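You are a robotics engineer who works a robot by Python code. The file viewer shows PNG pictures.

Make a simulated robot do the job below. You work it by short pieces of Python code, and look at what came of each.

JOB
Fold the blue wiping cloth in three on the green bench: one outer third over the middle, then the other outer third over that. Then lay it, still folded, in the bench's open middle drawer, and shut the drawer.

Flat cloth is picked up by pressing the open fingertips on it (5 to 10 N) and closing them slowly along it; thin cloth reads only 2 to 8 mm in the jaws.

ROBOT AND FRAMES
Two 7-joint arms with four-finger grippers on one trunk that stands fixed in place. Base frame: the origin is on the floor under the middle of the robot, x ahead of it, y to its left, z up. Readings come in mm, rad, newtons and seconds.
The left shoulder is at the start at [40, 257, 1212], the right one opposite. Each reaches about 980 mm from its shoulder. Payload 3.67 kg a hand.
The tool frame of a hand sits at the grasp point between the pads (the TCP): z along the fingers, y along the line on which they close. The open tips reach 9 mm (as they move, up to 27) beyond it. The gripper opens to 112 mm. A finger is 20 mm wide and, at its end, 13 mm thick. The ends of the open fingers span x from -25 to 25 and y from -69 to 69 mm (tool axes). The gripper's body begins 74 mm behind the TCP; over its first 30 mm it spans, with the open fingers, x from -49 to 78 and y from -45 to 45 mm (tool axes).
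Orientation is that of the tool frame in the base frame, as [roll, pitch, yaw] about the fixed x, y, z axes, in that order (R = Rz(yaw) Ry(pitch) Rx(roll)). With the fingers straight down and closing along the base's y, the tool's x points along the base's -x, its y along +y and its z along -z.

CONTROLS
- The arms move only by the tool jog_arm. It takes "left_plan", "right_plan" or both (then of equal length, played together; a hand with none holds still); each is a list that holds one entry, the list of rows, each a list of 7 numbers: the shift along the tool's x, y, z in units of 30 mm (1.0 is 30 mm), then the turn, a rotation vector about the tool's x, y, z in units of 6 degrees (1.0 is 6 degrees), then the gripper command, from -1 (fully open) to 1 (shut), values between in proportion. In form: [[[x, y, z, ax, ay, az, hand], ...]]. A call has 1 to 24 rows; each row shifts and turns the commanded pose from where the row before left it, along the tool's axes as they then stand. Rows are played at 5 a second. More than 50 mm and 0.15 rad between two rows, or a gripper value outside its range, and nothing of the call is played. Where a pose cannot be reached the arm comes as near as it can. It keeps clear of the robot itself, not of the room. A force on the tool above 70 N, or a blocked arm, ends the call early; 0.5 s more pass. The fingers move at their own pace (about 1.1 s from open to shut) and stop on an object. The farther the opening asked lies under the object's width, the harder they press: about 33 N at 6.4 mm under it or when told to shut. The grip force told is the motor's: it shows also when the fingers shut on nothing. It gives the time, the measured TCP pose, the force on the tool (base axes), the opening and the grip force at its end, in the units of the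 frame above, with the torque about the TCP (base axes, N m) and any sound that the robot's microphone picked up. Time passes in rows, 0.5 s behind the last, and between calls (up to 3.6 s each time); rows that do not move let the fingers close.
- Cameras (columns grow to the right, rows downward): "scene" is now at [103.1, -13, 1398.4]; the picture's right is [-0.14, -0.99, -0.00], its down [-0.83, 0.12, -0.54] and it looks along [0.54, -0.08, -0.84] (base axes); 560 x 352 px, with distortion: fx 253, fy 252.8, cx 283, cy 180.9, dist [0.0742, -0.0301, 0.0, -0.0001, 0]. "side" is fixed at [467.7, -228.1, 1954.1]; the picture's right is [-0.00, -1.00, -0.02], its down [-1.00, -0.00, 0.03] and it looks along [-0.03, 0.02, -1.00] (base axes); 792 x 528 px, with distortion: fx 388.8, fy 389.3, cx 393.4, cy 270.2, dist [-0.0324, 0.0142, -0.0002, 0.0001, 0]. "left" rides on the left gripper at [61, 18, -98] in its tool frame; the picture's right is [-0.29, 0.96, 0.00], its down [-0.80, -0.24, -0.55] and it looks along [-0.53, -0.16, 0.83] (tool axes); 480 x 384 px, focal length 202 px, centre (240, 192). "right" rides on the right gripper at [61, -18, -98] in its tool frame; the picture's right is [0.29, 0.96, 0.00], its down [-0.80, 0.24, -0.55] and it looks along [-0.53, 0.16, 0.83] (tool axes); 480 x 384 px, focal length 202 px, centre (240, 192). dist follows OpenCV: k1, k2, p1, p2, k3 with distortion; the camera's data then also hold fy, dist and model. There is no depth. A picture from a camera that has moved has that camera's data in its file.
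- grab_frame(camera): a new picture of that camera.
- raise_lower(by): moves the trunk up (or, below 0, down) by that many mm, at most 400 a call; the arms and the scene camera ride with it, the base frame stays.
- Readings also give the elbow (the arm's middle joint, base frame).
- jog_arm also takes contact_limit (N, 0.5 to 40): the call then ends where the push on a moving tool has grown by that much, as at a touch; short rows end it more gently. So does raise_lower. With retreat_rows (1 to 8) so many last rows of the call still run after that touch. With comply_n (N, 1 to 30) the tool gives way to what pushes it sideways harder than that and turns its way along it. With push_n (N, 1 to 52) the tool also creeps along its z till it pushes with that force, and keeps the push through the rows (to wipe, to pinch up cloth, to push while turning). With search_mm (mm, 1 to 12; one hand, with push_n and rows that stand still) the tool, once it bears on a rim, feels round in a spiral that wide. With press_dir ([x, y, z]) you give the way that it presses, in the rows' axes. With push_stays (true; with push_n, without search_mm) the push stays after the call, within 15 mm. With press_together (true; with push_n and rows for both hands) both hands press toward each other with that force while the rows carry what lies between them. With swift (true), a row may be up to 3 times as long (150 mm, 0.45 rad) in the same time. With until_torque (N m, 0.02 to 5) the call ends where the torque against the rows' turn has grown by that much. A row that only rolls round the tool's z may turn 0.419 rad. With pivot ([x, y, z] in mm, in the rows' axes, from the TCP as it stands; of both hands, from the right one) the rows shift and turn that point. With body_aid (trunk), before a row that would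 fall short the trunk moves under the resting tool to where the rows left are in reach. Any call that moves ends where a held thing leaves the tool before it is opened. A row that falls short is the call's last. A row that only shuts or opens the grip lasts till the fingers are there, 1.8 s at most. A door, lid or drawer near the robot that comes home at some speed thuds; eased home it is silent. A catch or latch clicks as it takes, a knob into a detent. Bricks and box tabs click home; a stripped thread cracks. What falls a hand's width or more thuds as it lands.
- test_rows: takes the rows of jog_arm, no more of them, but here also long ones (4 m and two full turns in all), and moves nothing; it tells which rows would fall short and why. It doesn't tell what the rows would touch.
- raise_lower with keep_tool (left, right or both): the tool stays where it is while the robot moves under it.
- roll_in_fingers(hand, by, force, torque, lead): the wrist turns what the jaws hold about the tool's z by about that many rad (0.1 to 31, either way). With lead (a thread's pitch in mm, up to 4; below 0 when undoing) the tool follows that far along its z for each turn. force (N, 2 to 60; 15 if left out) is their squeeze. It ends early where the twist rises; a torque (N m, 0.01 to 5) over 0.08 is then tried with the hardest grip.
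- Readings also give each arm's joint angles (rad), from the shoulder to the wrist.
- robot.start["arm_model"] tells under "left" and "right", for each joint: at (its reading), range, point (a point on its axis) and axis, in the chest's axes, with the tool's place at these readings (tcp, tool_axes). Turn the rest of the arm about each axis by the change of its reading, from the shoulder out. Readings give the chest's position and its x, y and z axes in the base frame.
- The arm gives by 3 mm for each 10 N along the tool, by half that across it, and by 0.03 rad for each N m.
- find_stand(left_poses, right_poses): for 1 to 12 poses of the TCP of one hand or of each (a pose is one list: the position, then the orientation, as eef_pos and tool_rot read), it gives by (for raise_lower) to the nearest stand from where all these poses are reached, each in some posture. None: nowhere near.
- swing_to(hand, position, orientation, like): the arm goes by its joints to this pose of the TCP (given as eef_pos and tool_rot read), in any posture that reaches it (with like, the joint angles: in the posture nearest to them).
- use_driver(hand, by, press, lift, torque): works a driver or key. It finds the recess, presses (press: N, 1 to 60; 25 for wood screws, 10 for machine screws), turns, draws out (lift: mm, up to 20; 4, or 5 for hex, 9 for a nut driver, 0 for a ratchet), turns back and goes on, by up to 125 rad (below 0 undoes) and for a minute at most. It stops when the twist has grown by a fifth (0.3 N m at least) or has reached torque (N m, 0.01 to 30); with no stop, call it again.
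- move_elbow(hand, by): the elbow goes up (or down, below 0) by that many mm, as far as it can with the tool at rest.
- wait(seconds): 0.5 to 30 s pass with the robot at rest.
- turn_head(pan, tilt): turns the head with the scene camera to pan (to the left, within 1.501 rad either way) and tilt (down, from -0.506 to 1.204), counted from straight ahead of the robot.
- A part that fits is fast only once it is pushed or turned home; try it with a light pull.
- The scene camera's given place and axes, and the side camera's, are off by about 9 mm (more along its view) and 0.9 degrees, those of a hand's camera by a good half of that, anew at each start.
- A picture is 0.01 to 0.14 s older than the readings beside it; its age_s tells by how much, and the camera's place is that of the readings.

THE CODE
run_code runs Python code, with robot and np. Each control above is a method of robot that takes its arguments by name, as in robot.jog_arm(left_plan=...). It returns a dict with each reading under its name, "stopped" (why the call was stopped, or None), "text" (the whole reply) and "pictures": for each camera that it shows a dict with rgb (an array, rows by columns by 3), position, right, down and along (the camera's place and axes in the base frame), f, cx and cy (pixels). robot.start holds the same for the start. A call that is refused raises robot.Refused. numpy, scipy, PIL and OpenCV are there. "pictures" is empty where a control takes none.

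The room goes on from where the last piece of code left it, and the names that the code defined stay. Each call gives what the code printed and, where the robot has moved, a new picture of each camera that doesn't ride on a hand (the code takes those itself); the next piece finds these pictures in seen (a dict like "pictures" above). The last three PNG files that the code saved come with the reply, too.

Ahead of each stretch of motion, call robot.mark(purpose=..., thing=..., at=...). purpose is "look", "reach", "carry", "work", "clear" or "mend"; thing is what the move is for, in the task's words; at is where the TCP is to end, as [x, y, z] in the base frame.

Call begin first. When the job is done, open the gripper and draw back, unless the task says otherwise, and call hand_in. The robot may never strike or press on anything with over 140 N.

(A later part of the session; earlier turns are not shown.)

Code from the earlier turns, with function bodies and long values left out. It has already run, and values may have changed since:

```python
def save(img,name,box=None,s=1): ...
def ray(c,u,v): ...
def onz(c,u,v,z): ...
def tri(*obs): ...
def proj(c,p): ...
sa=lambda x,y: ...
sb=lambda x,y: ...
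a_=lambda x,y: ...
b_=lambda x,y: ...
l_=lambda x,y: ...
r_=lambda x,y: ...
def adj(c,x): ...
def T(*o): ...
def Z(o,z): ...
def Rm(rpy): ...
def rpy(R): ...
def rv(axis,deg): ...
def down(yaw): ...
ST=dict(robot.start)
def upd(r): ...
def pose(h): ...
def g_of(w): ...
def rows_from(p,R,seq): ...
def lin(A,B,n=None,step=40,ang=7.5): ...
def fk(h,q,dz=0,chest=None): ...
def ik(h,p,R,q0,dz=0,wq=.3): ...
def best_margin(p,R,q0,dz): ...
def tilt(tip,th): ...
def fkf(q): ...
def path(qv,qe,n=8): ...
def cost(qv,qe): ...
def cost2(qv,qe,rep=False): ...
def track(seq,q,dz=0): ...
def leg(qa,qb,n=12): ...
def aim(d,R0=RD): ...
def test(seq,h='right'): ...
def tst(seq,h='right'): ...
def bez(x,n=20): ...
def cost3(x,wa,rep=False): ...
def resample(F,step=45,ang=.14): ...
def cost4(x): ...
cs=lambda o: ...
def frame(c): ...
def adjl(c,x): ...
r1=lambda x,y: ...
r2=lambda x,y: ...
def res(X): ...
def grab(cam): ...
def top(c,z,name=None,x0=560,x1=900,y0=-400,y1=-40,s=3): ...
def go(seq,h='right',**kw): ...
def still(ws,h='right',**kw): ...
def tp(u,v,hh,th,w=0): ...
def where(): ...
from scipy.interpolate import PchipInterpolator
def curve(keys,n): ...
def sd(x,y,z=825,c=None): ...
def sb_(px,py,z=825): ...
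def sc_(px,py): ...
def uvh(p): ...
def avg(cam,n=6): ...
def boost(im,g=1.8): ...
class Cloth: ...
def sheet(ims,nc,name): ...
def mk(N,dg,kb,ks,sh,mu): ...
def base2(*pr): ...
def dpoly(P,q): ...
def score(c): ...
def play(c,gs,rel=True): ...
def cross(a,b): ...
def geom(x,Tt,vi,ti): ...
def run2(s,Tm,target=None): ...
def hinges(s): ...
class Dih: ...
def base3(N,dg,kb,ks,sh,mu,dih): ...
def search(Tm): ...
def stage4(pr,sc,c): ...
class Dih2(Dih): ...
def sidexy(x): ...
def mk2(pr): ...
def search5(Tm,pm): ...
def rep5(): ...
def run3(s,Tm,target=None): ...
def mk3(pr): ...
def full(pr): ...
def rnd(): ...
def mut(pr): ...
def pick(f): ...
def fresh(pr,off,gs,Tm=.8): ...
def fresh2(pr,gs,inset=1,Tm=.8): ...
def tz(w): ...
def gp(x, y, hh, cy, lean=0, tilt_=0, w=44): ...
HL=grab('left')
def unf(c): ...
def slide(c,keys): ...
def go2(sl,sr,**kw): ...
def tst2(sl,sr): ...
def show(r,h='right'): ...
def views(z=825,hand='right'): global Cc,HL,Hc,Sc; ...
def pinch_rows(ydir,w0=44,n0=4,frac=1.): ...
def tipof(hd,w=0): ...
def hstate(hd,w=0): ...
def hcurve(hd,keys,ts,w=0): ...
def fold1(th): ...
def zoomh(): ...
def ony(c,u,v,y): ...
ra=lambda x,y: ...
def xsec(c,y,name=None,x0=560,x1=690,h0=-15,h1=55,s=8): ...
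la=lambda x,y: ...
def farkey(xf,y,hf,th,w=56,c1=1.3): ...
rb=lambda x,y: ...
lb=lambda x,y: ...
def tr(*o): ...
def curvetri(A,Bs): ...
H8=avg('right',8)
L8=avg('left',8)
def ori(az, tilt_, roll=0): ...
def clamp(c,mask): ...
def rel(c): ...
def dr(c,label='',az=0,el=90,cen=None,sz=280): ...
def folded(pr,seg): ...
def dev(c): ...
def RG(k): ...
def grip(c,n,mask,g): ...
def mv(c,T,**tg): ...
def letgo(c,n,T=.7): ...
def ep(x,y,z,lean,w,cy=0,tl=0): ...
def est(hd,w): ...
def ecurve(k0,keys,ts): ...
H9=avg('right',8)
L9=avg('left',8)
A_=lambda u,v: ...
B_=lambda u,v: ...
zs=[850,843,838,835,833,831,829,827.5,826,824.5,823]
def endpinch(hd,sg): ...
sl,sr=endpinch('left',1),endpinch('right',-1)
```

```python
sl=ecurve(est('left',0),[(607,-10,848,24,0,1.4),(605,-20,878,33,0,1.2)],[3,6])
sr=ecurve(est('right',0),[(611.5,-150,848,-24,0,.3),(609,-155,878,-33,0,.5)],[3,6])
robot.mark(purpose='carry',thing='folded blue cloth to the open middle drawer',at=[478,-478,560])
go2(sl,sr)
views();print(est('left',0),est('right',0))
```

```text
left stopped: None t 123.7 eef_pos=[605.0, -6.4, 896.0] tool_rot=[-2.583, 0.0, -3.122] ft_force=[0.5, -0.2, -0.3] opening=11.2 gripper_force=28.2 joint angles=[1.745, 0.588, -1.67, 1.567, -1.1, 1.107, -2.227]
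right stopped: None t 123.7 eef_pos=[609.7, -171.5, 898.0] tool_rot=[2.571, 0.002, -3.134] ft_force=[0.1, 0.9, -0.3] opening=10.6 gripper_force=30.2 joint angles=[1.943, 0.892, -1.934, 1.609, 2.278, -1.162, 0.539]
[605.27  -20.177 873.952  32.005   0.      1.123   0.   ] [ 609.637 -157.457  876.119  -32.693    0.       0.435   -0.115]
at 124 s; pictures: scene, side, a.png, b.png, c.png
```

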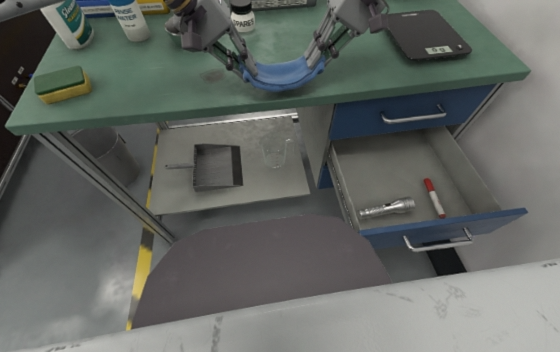

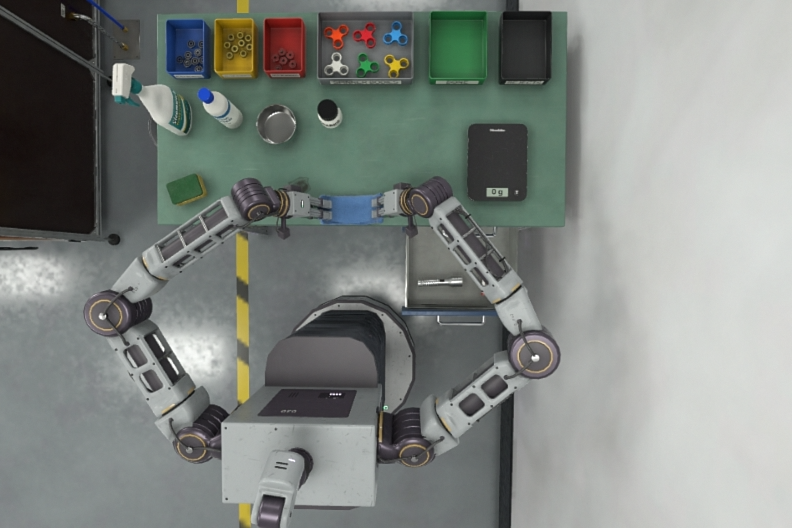

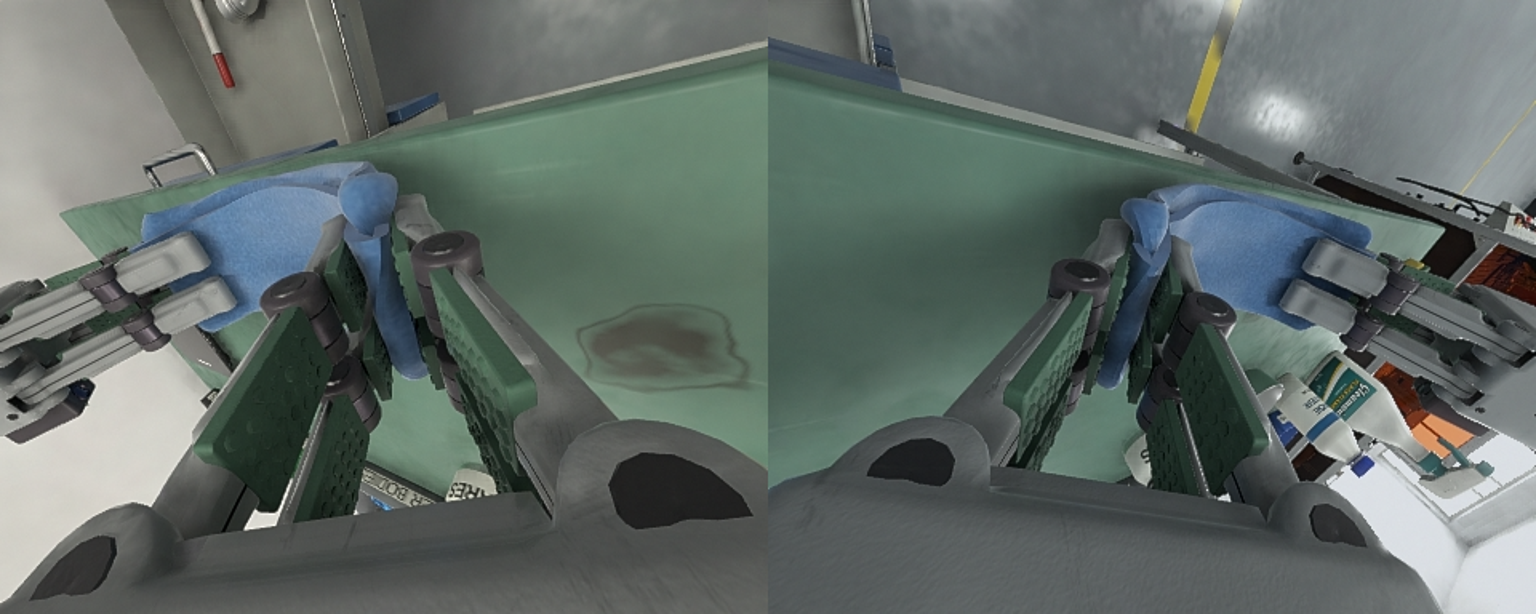

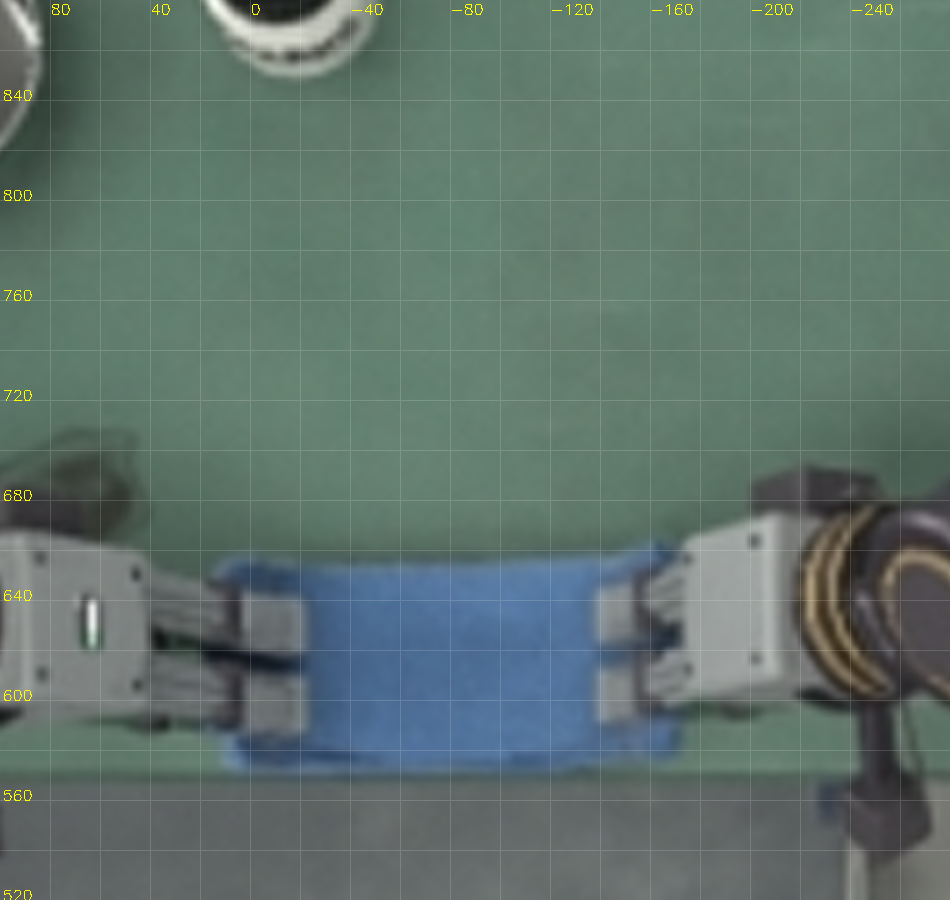

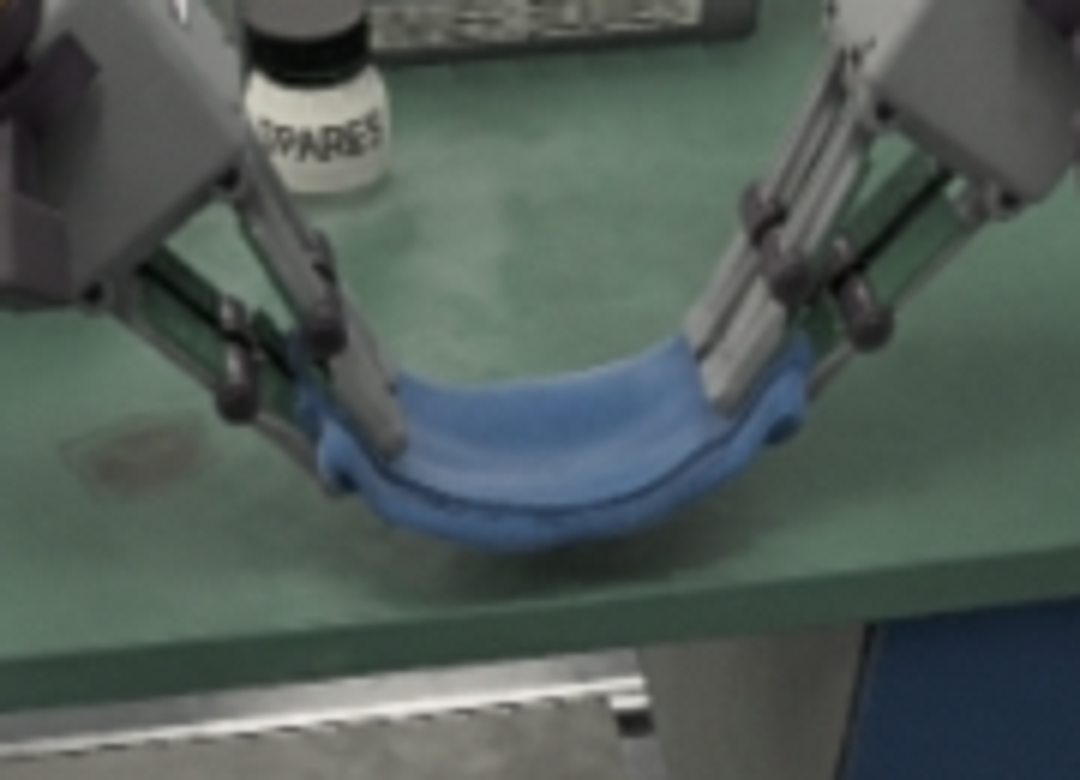

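```python
from scipy.interpolate import CubicSpline
def ease(n,a=.25):
    t=(np.arange(n)+.5)/n;v=np.minimum(1,np.minimum(t,1-t)/a);return np.cumsum(v)/v.sum()
def epath(k0,keys,us,n):
    K=np.array([k0]+[np.r_[k,np.zeros(7-len(k))] for k in keys],float)
    return [ep(*k) for k in PchipInterpolator([0]+list(us),K)(ease(n))]
us=[.25,.5,.74,1]
sl=epath(est('left',0),[(540,-125,880,33,0,1),(478,-235,865,34,0,.8),(460,-308,790,36,0,.5),(460,-328,672,37,0,.5)],us,19)
sr=epath(est('right',0),[(543,-255,880,-33,0,.2),(480,-364,865,-33,0,0),(462,-437,788,-33,0,-.2),(462,-457,664,-33,0,-.2)],us,19)
t=tst2(sl,sr);print(t);assert t=='every row is in reach'
go2(sl,sr)
def dviews():
    global Hc,Sc,Cc,HL
    Hc,Sc,Cc,HL=avg('right',4),avg('side',4),avg('scene',4),avg('left',4)
    save(np.hstack([HL['rgb'],Hc['rgb']]),'a.png',None,2);top(Sc,515,'b.png',s=2.2,x0=220,x1=640,y0=-690,y1=-200);save(Cc['rgb'],'c.png',(300,80,540,260),5)
dviews();print(est('left',0),est('right',0),ST['right_elbow'],ST['left_elbow'])
```

```text
every row is in reach
left stopped: None t 128.0 eef_pos=[461.0, -315.5, 695.5] tool_rot=[-2.487, -0.001, -3.129] ft_force=[-0.6, 0.1, 0.5] opening=11.2 gripper_force=28.2 joint angles=[1.539, -0.093, -1.923, 1.381, -1.44, 0.569, -1.721]
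right stopped: None t 128.0 eef_pos=[461.4, -470.2, 684.3] tool_rot=[2.56, -0.006, 3.141] ft_force=[-0.6, -0.3, -1.1] opening=10.6 gripper_force=29.6 joint angles=[1.74, 1.52, -2.122, 1.653, 2.173, -1.182, -0.106]
[ 461.179 -331.329  674.874   37.505    0.       0.722    0.057] [ 461.278 -455.917  662.575  -33.323    0.      -0.034    0.344] [87.3, -605.4, 1022.4] [384.4, 193.6, 1011.2]
at 128 s; pictures: scene, side, a.png, b.png, c.png
```

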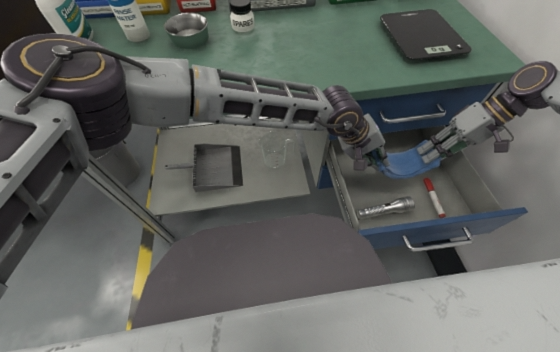

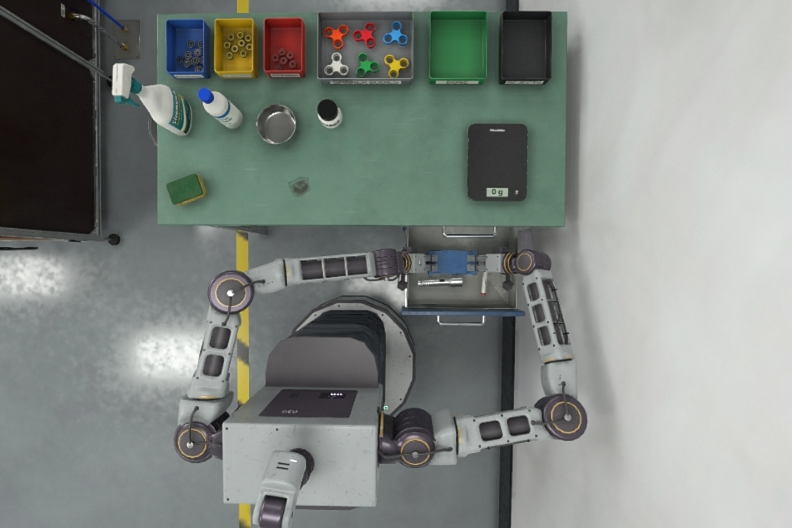

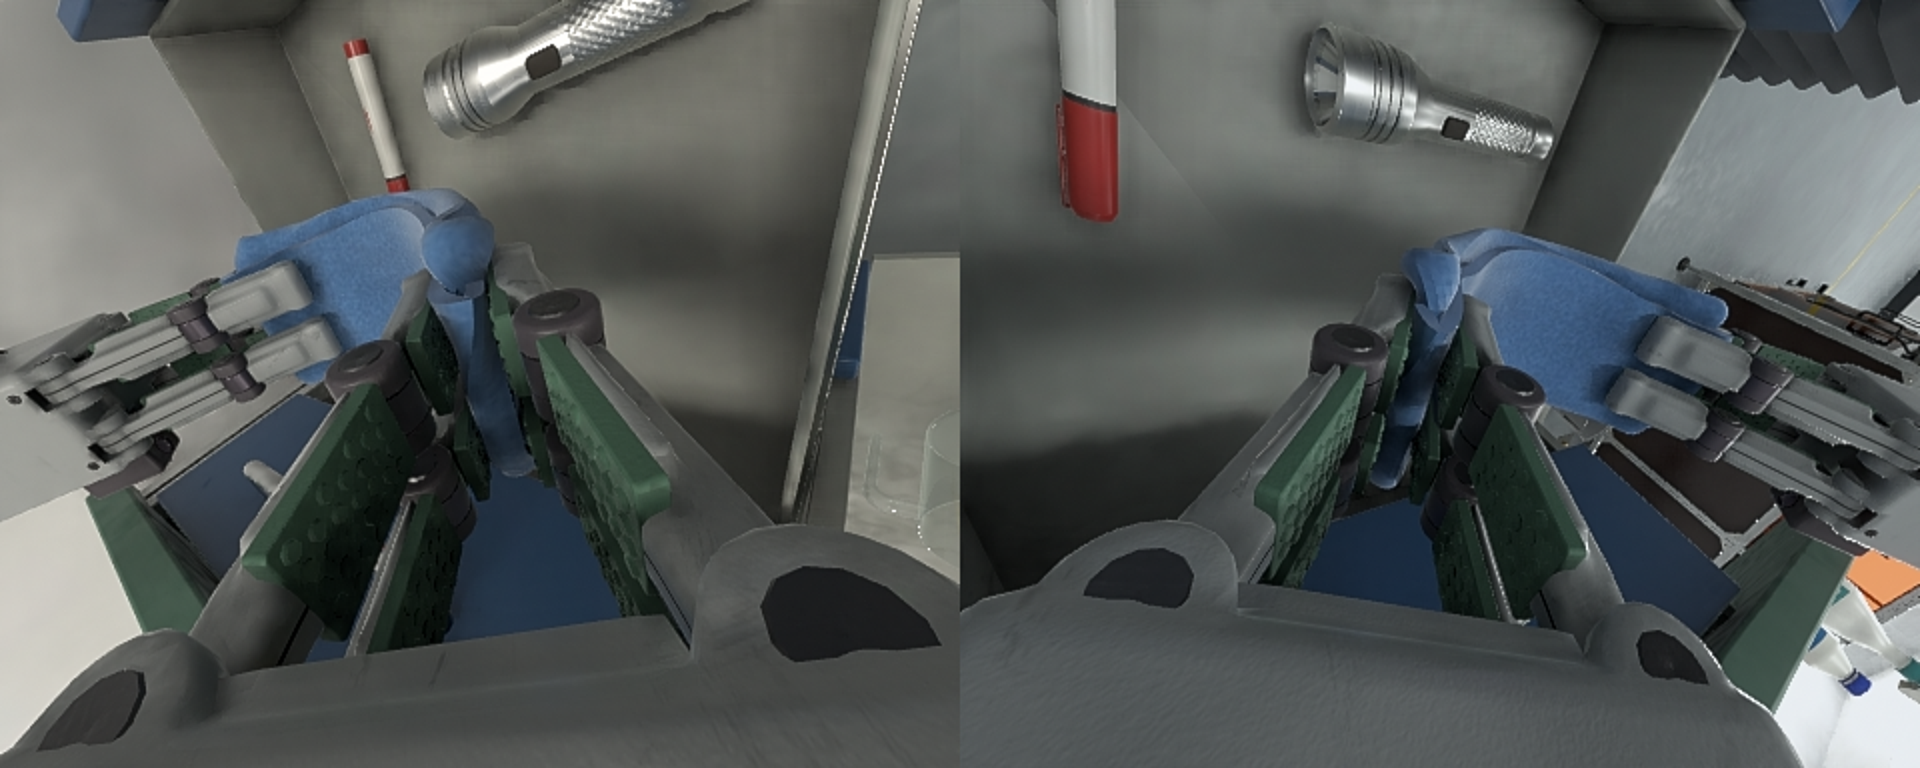

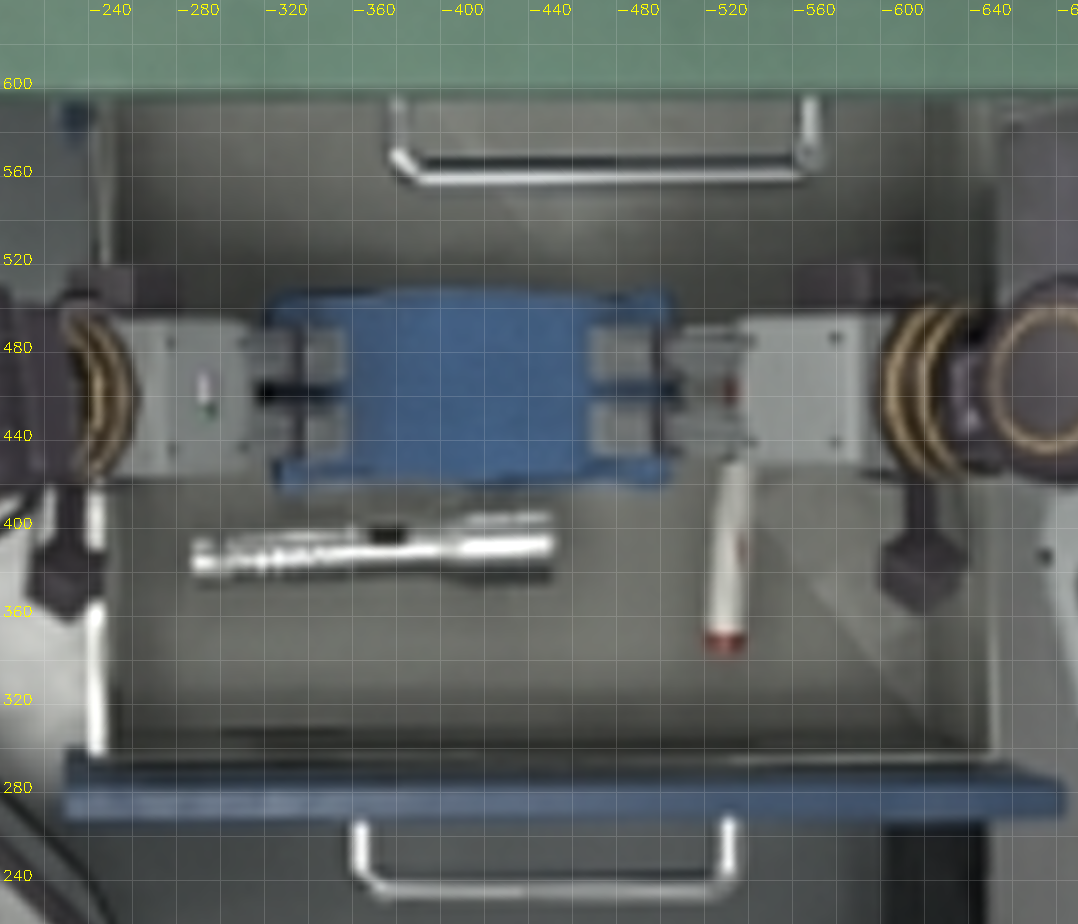

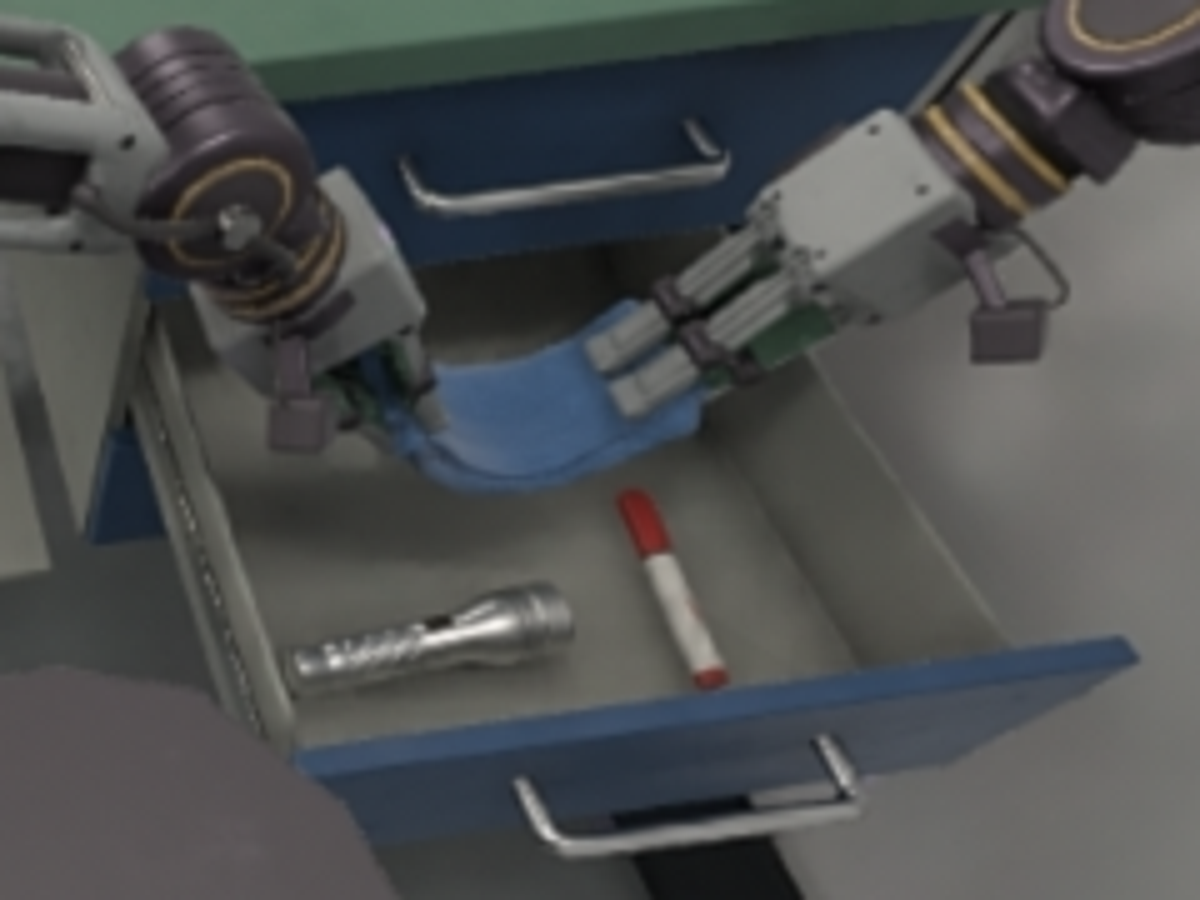

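```python
HD,LD,SD,CD=Hc,HL,Sc,Cc
l_=lambda u,v:(LD,u/2-.5,v/2-.5);r_=lambda u,v:(HD,(u-960)/2-.5,v/2-.5);c_=lambda u,v:(CD,300+u/5-.5,80+v/5-.5)
print(LD['position'],HD['position'])
print('button',tri(l_(543,62),r_(1455,129)),tri(l_(543,62),r_(1455,129),c_(438,622)))
def line2(a,b,c,d,xs=(350,470,550)):
    o1,r1=ray(*a);_,r2=ray(*b);o2,r3=ray(*c);_,r4=ray(*d);n1=np.cross(r1,r2);n2=np.cross(r3,r4)
    return [np.linalg.solve([n1,n2,[1,0,0]],[n1@o1,n2@o2,x]).round(1).tolist() for x in xs]
print('wall top',line2(l_(910,0),l_(792,505),r_(1743,28),r_(1622,258)))
print('floor line',line2(l_(882,0),l_(783,497),r_(1603,22),r_(1527,230)))
print('marker band',tri(l_(396,178),r_(1089,102)),'cap end',onz(*r_(1097,220),516).round(1),'left side',onz(*r_(1119,200),516).round(1))
print('torch head far side',onz(*r_(1325,137),527).round(1),onz(*l_(452,137),527).round(1))
print('right wall',onz(*l_(152,37),594).round(1),onz(*l_(277,29),506).round(1),'left',onz(*r_(1738,30),594).round(1),onz(*r_(1603,22),506).round(1))
save(LD['rgb'],'a.png',(360,0,480,270),4)
```

```text
[ 403.759 -247.427  758.617] [ 395.712 -533.29   759.699]
button (array([ 395.1, -373.7,  535.9]), [1.5, 1.5]) (array([ 395.4, -373.9,  536.7]), [1.9, 1.3, 0.8])
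wall top [[350.0, -244.0, 594.7], [470.0, -244.1, 597.1], [550.0, -244.2, 598.7]]
floor line [[350.0, -250.4, 501.0], [470.0, -249.7, 506.3], [550.0, -249.2, 509.7]]
marker band (array([ 430.9, -537.9,  510.7]), [1.0, 1.0]) cap end [ 479. -541.  516.] left side [ 468.5 -531.9  516. ]
torch head far side [ 419.4 -444.4  527. ] [ 413.  -451.8  527. ]
right wall [ 302.6 -633.   594. ] [ 308.6 -618.8  506. ] left [ 306.3 -248.1  594. ] [ 309.2 -258.   506. ]
at 128 s; pictures: a.png
```

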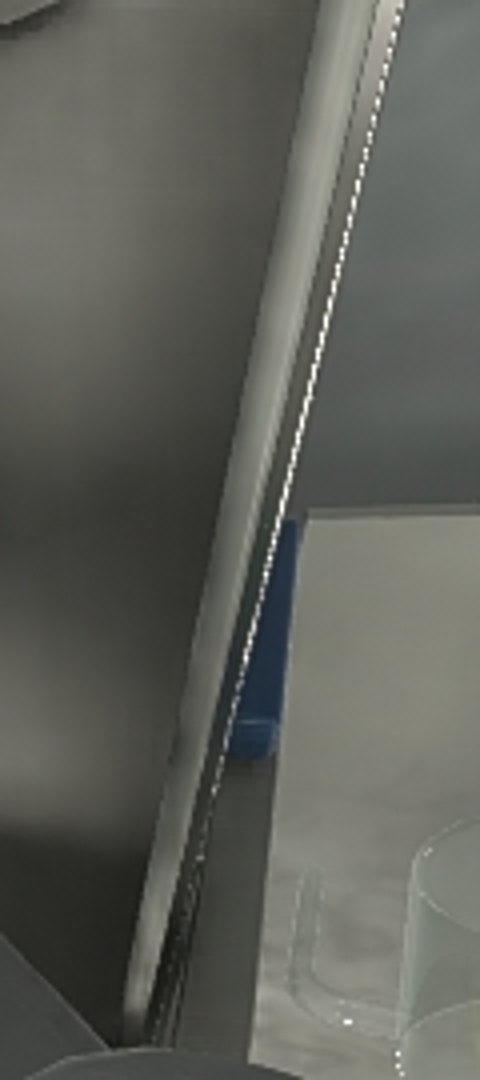

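```python
sl=epath(est('left',0),[(482,-337,562,33,0,0)],[1],9)
sr=epath(est('right',0),[(482,-459,532,-35,0,0)],[1],9)
t=tst2(sl,sr);print(t);assert t=='every row is in reach'
go2(sl,sr)
dviews();print(est('left',0),est('right',0),ST['right_elbow'],ST['left_elbow'])
```

```text
every row is in reach
left stopped: None t 130.8 eef_pos=[483.4, -320.7, 584.7] tool_rot=[-2.558, 0.001, -3.14] ft_force=[-0.7, 0.3, -0.3] opening=11.2 gripper_force=28.5 joint angles=[1.323, -0.225, -1.977, 1.047, -1.388, 0.59, -1.963]
right stopped: None t 130.8 eef_pos=[482.8, -474.4, 553.0] tool_rot=[2.532, 0.004, 3.138] ft_force=[-0.4, 0.1, 1.0] opening=10.0 gripper_force=30.3 joint angles=[1.374, 1.265, -2.079, 1.346, 2.433, -0.981, -0.403]
[ 483.445 -335.027  563.003   33.437    0.       0.091   -0.057] [ 482.939 -459.515  531.683  -34.927    0.      -0.206   -0.229] [166.4, -583.2, 990.0] [363.9, 150.4, 935.6]
at 131 s; pictures: scene, side, a.png, b.png, c.png
```

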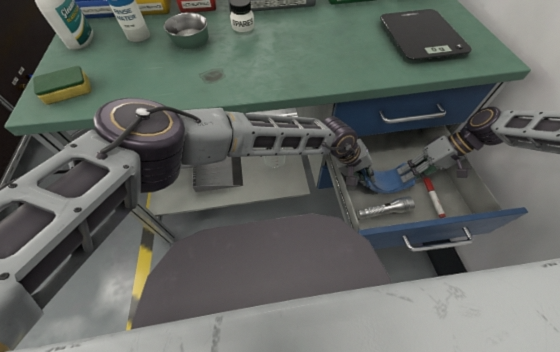

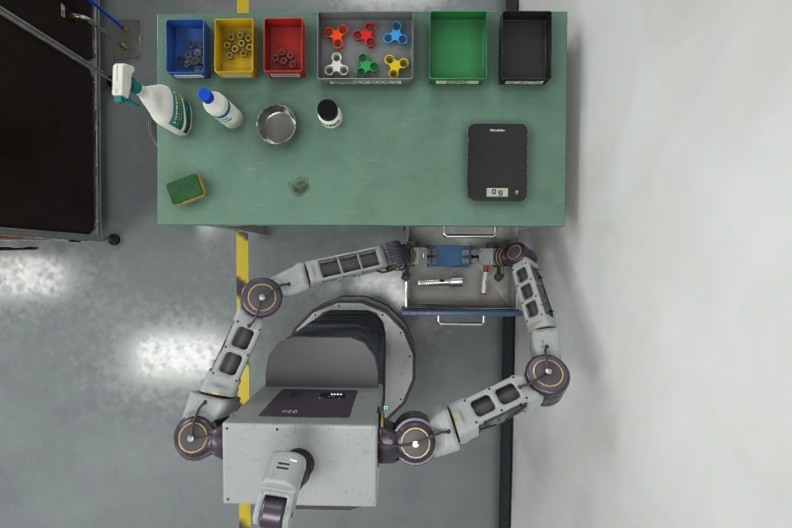

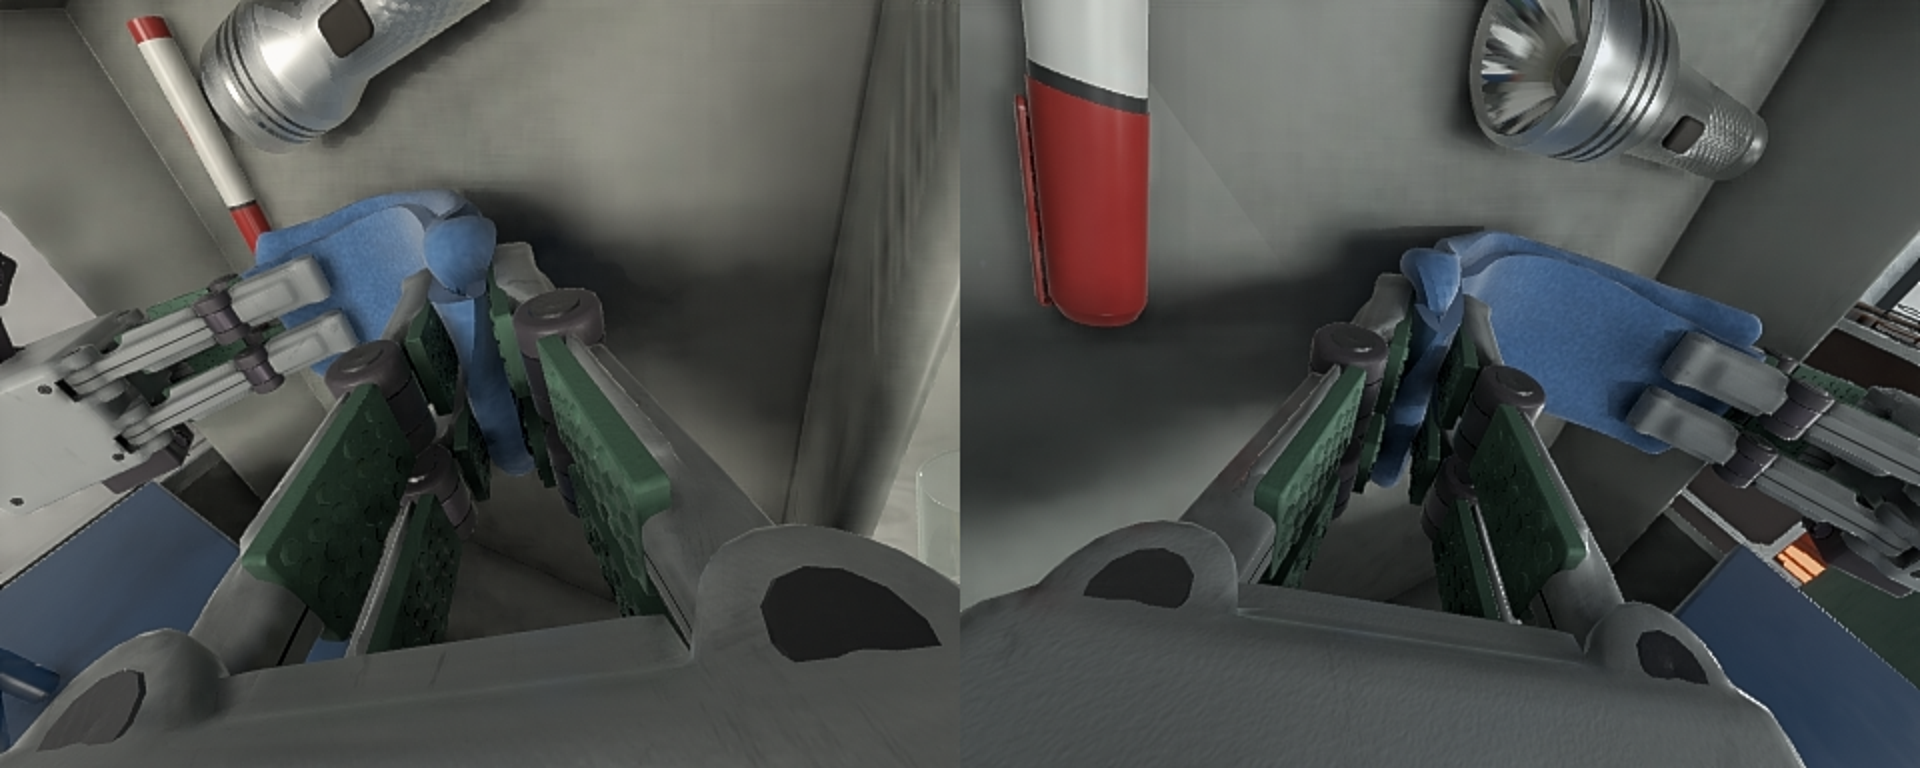

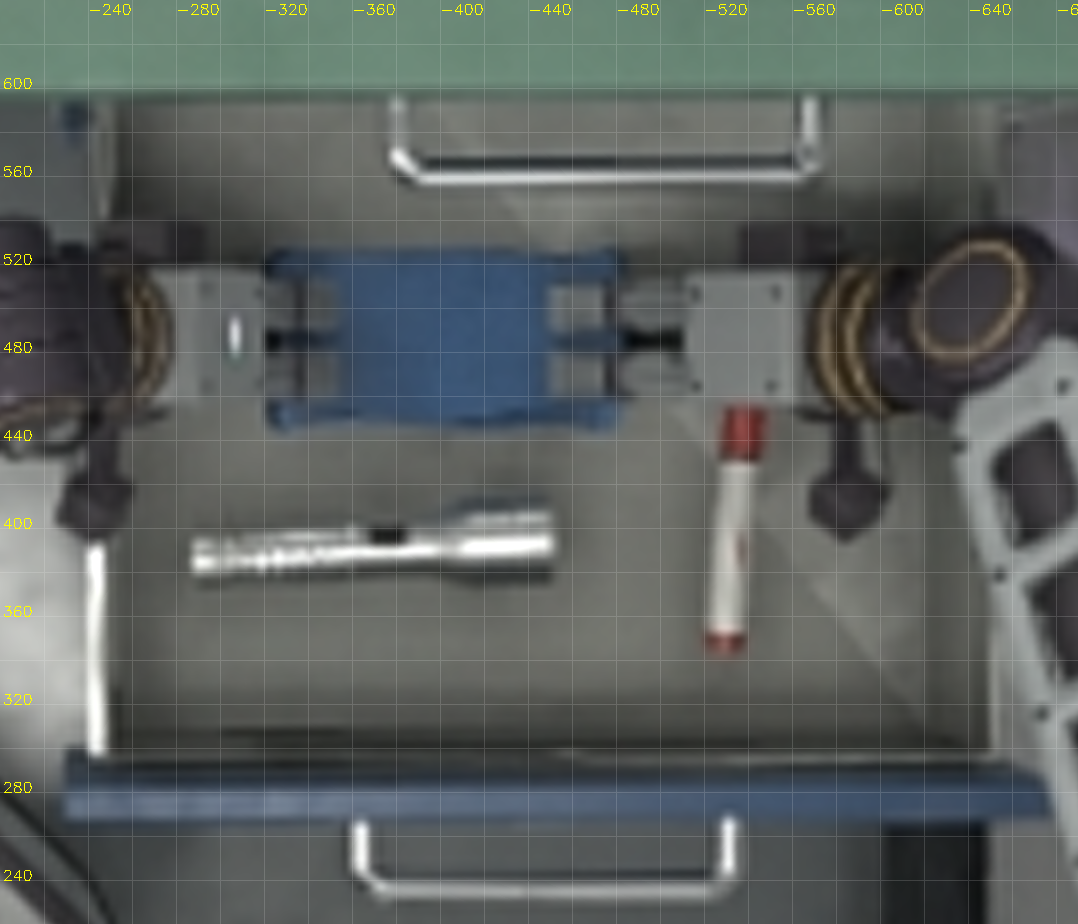

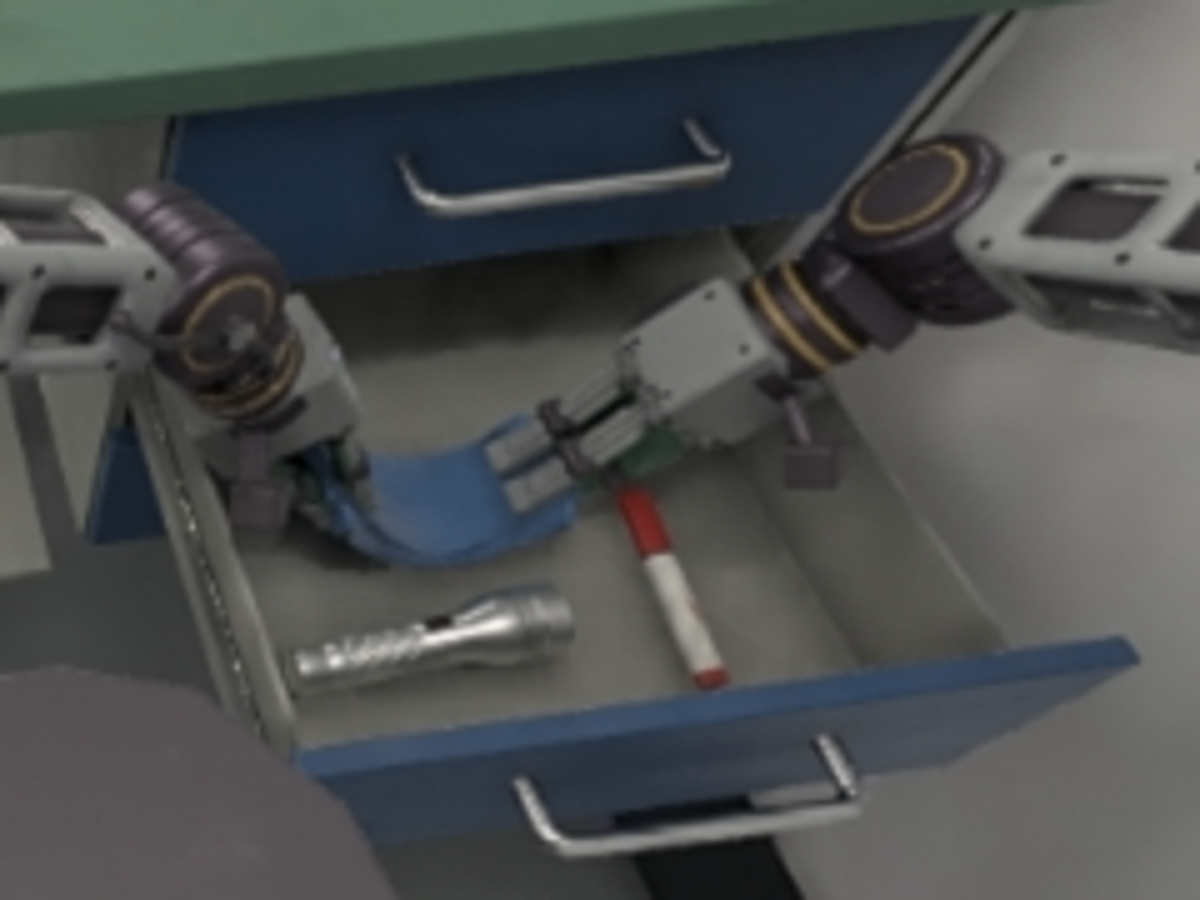

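```python
HE,LE=Hc,HL
p,R=pose('left')
robot.mark(purpose='clear',thing='left end of the folded blue cloth',at=[470,-270,665])
go([(p-R[:,1]*d-R[:,2]*b,R,w) for d,b,w in [(1,0,22),(2,0,34),(3,1,46),(4,3,56)]],'left')
dviews()
```

```text
left stopped: None t 131.9 eef_pos=[484.0, -323.3, 588.3] tool_rot=[-2.561, -0.001, 3.141] ft_force=[0.4, -0.2, 0.4] opening=55.6 gripper_force=0.1 joint angles=[1.33, -0.227, -1.972, 1.049, -1.384, 0.6, -1.962]
at 132 s; pictures: scene, side, a.png, b.png, c.png
```

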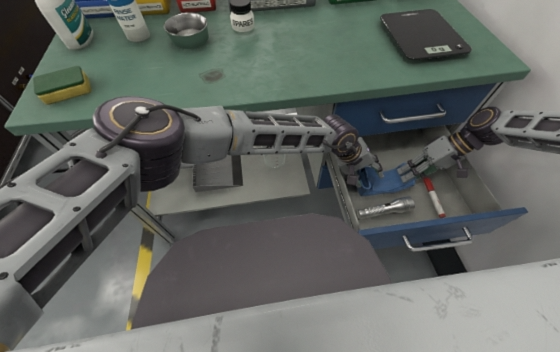

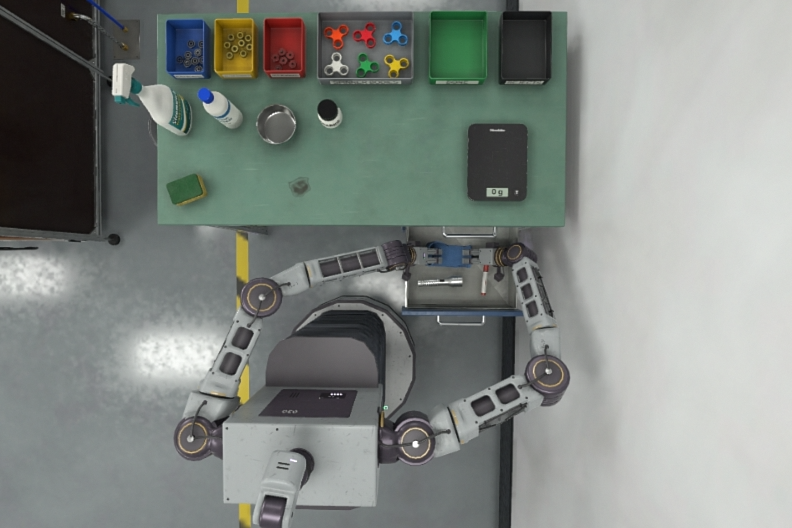

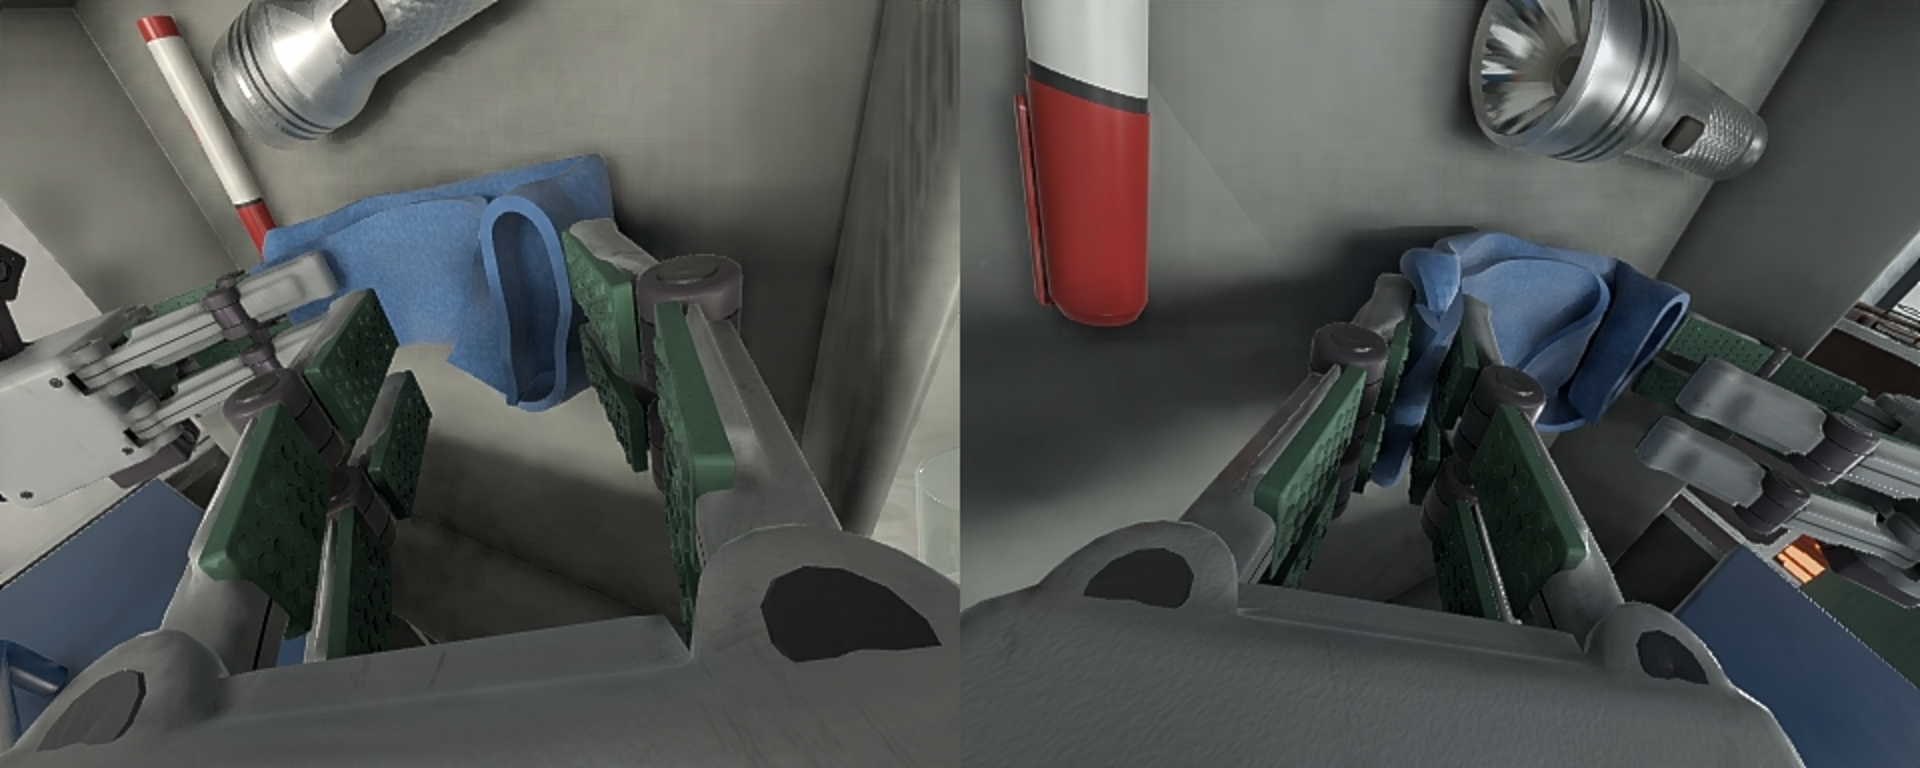

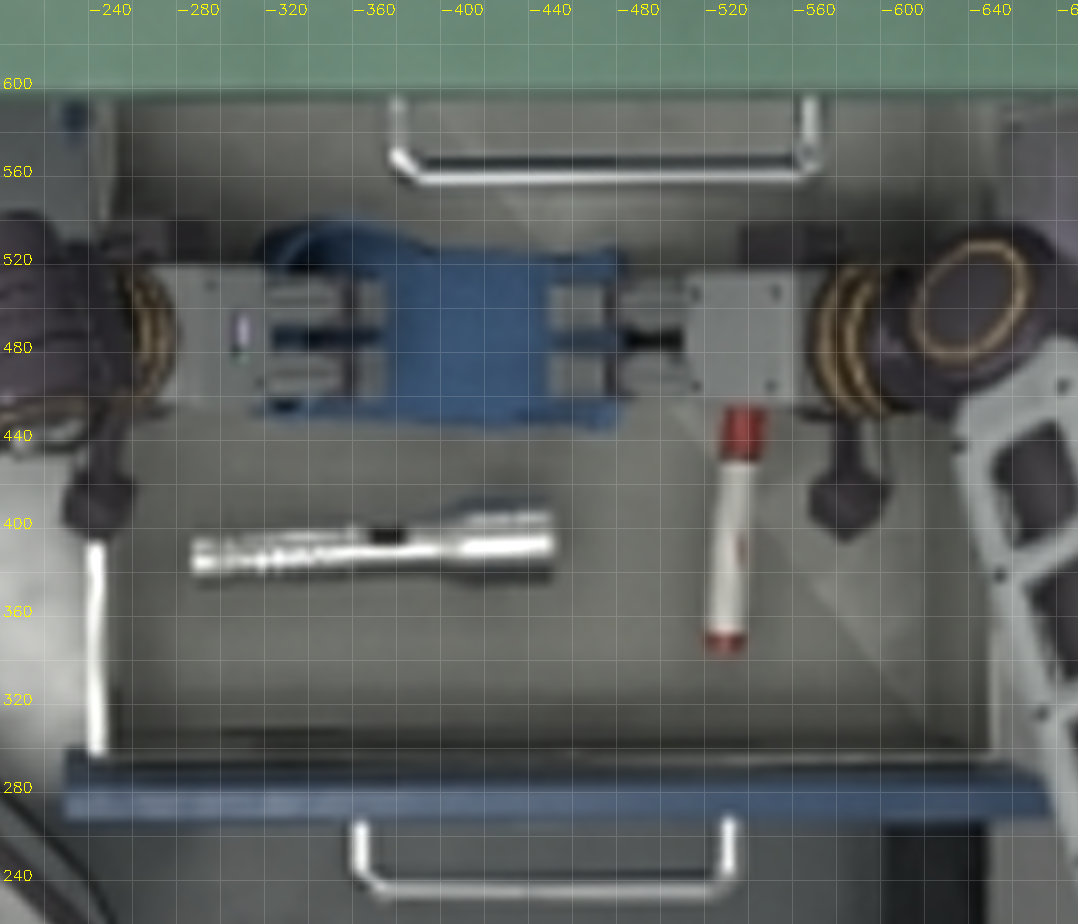

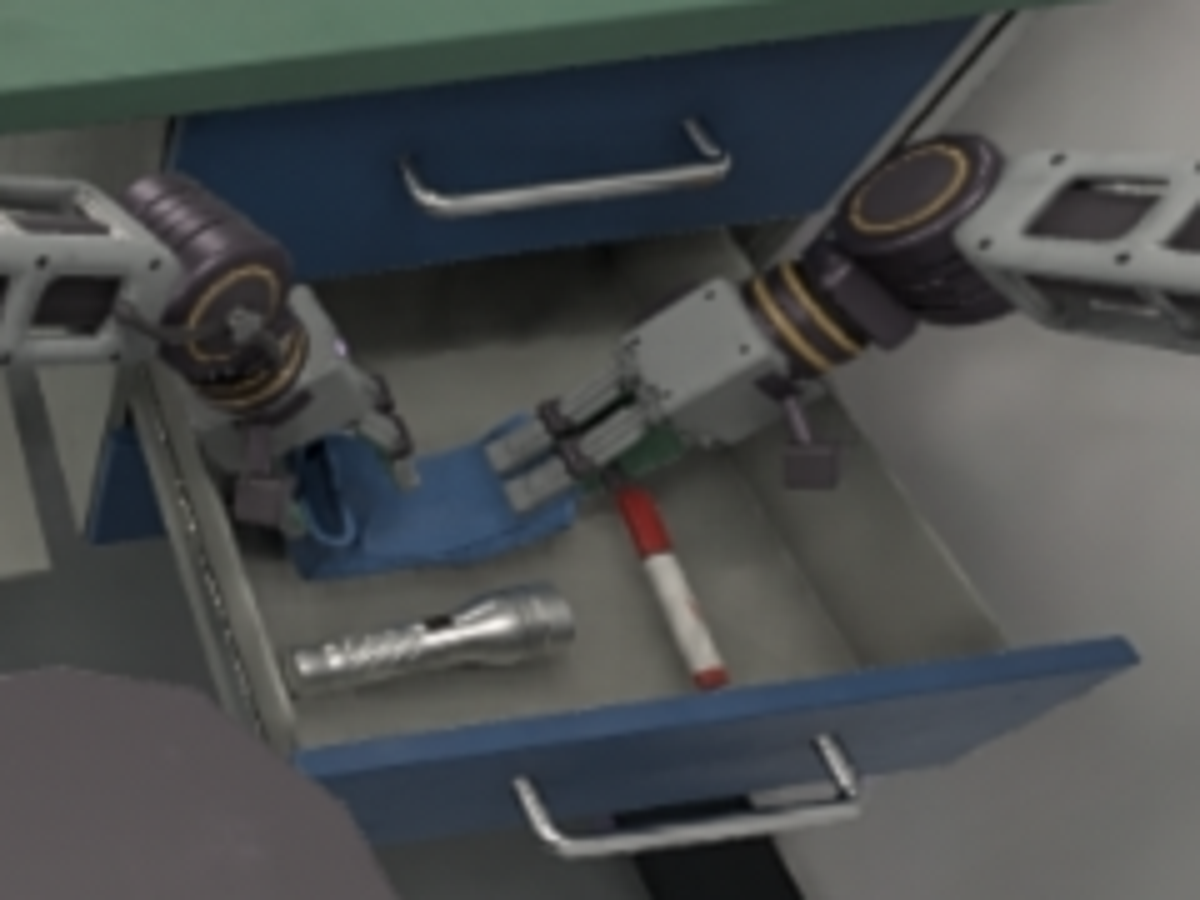

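```python
LF,HF,CF=avg('left',10),avg('right',10),avg('scene',10)
def bright(a,g=1.5): return np.clip(255*(a/255.)**.75*g/1.2,0,255).astype('u1')
save(bright(LF['rgb']),'a.png',(180,60,340,220),6);save(bright(HF['rgb']),'b.png',(230,100,390,230),7);save(bright(CF['rgb']),'c.png',(340,150,430,205),12)
```

```text
at 132 s; pictures: a.png, b.png, c.png
```

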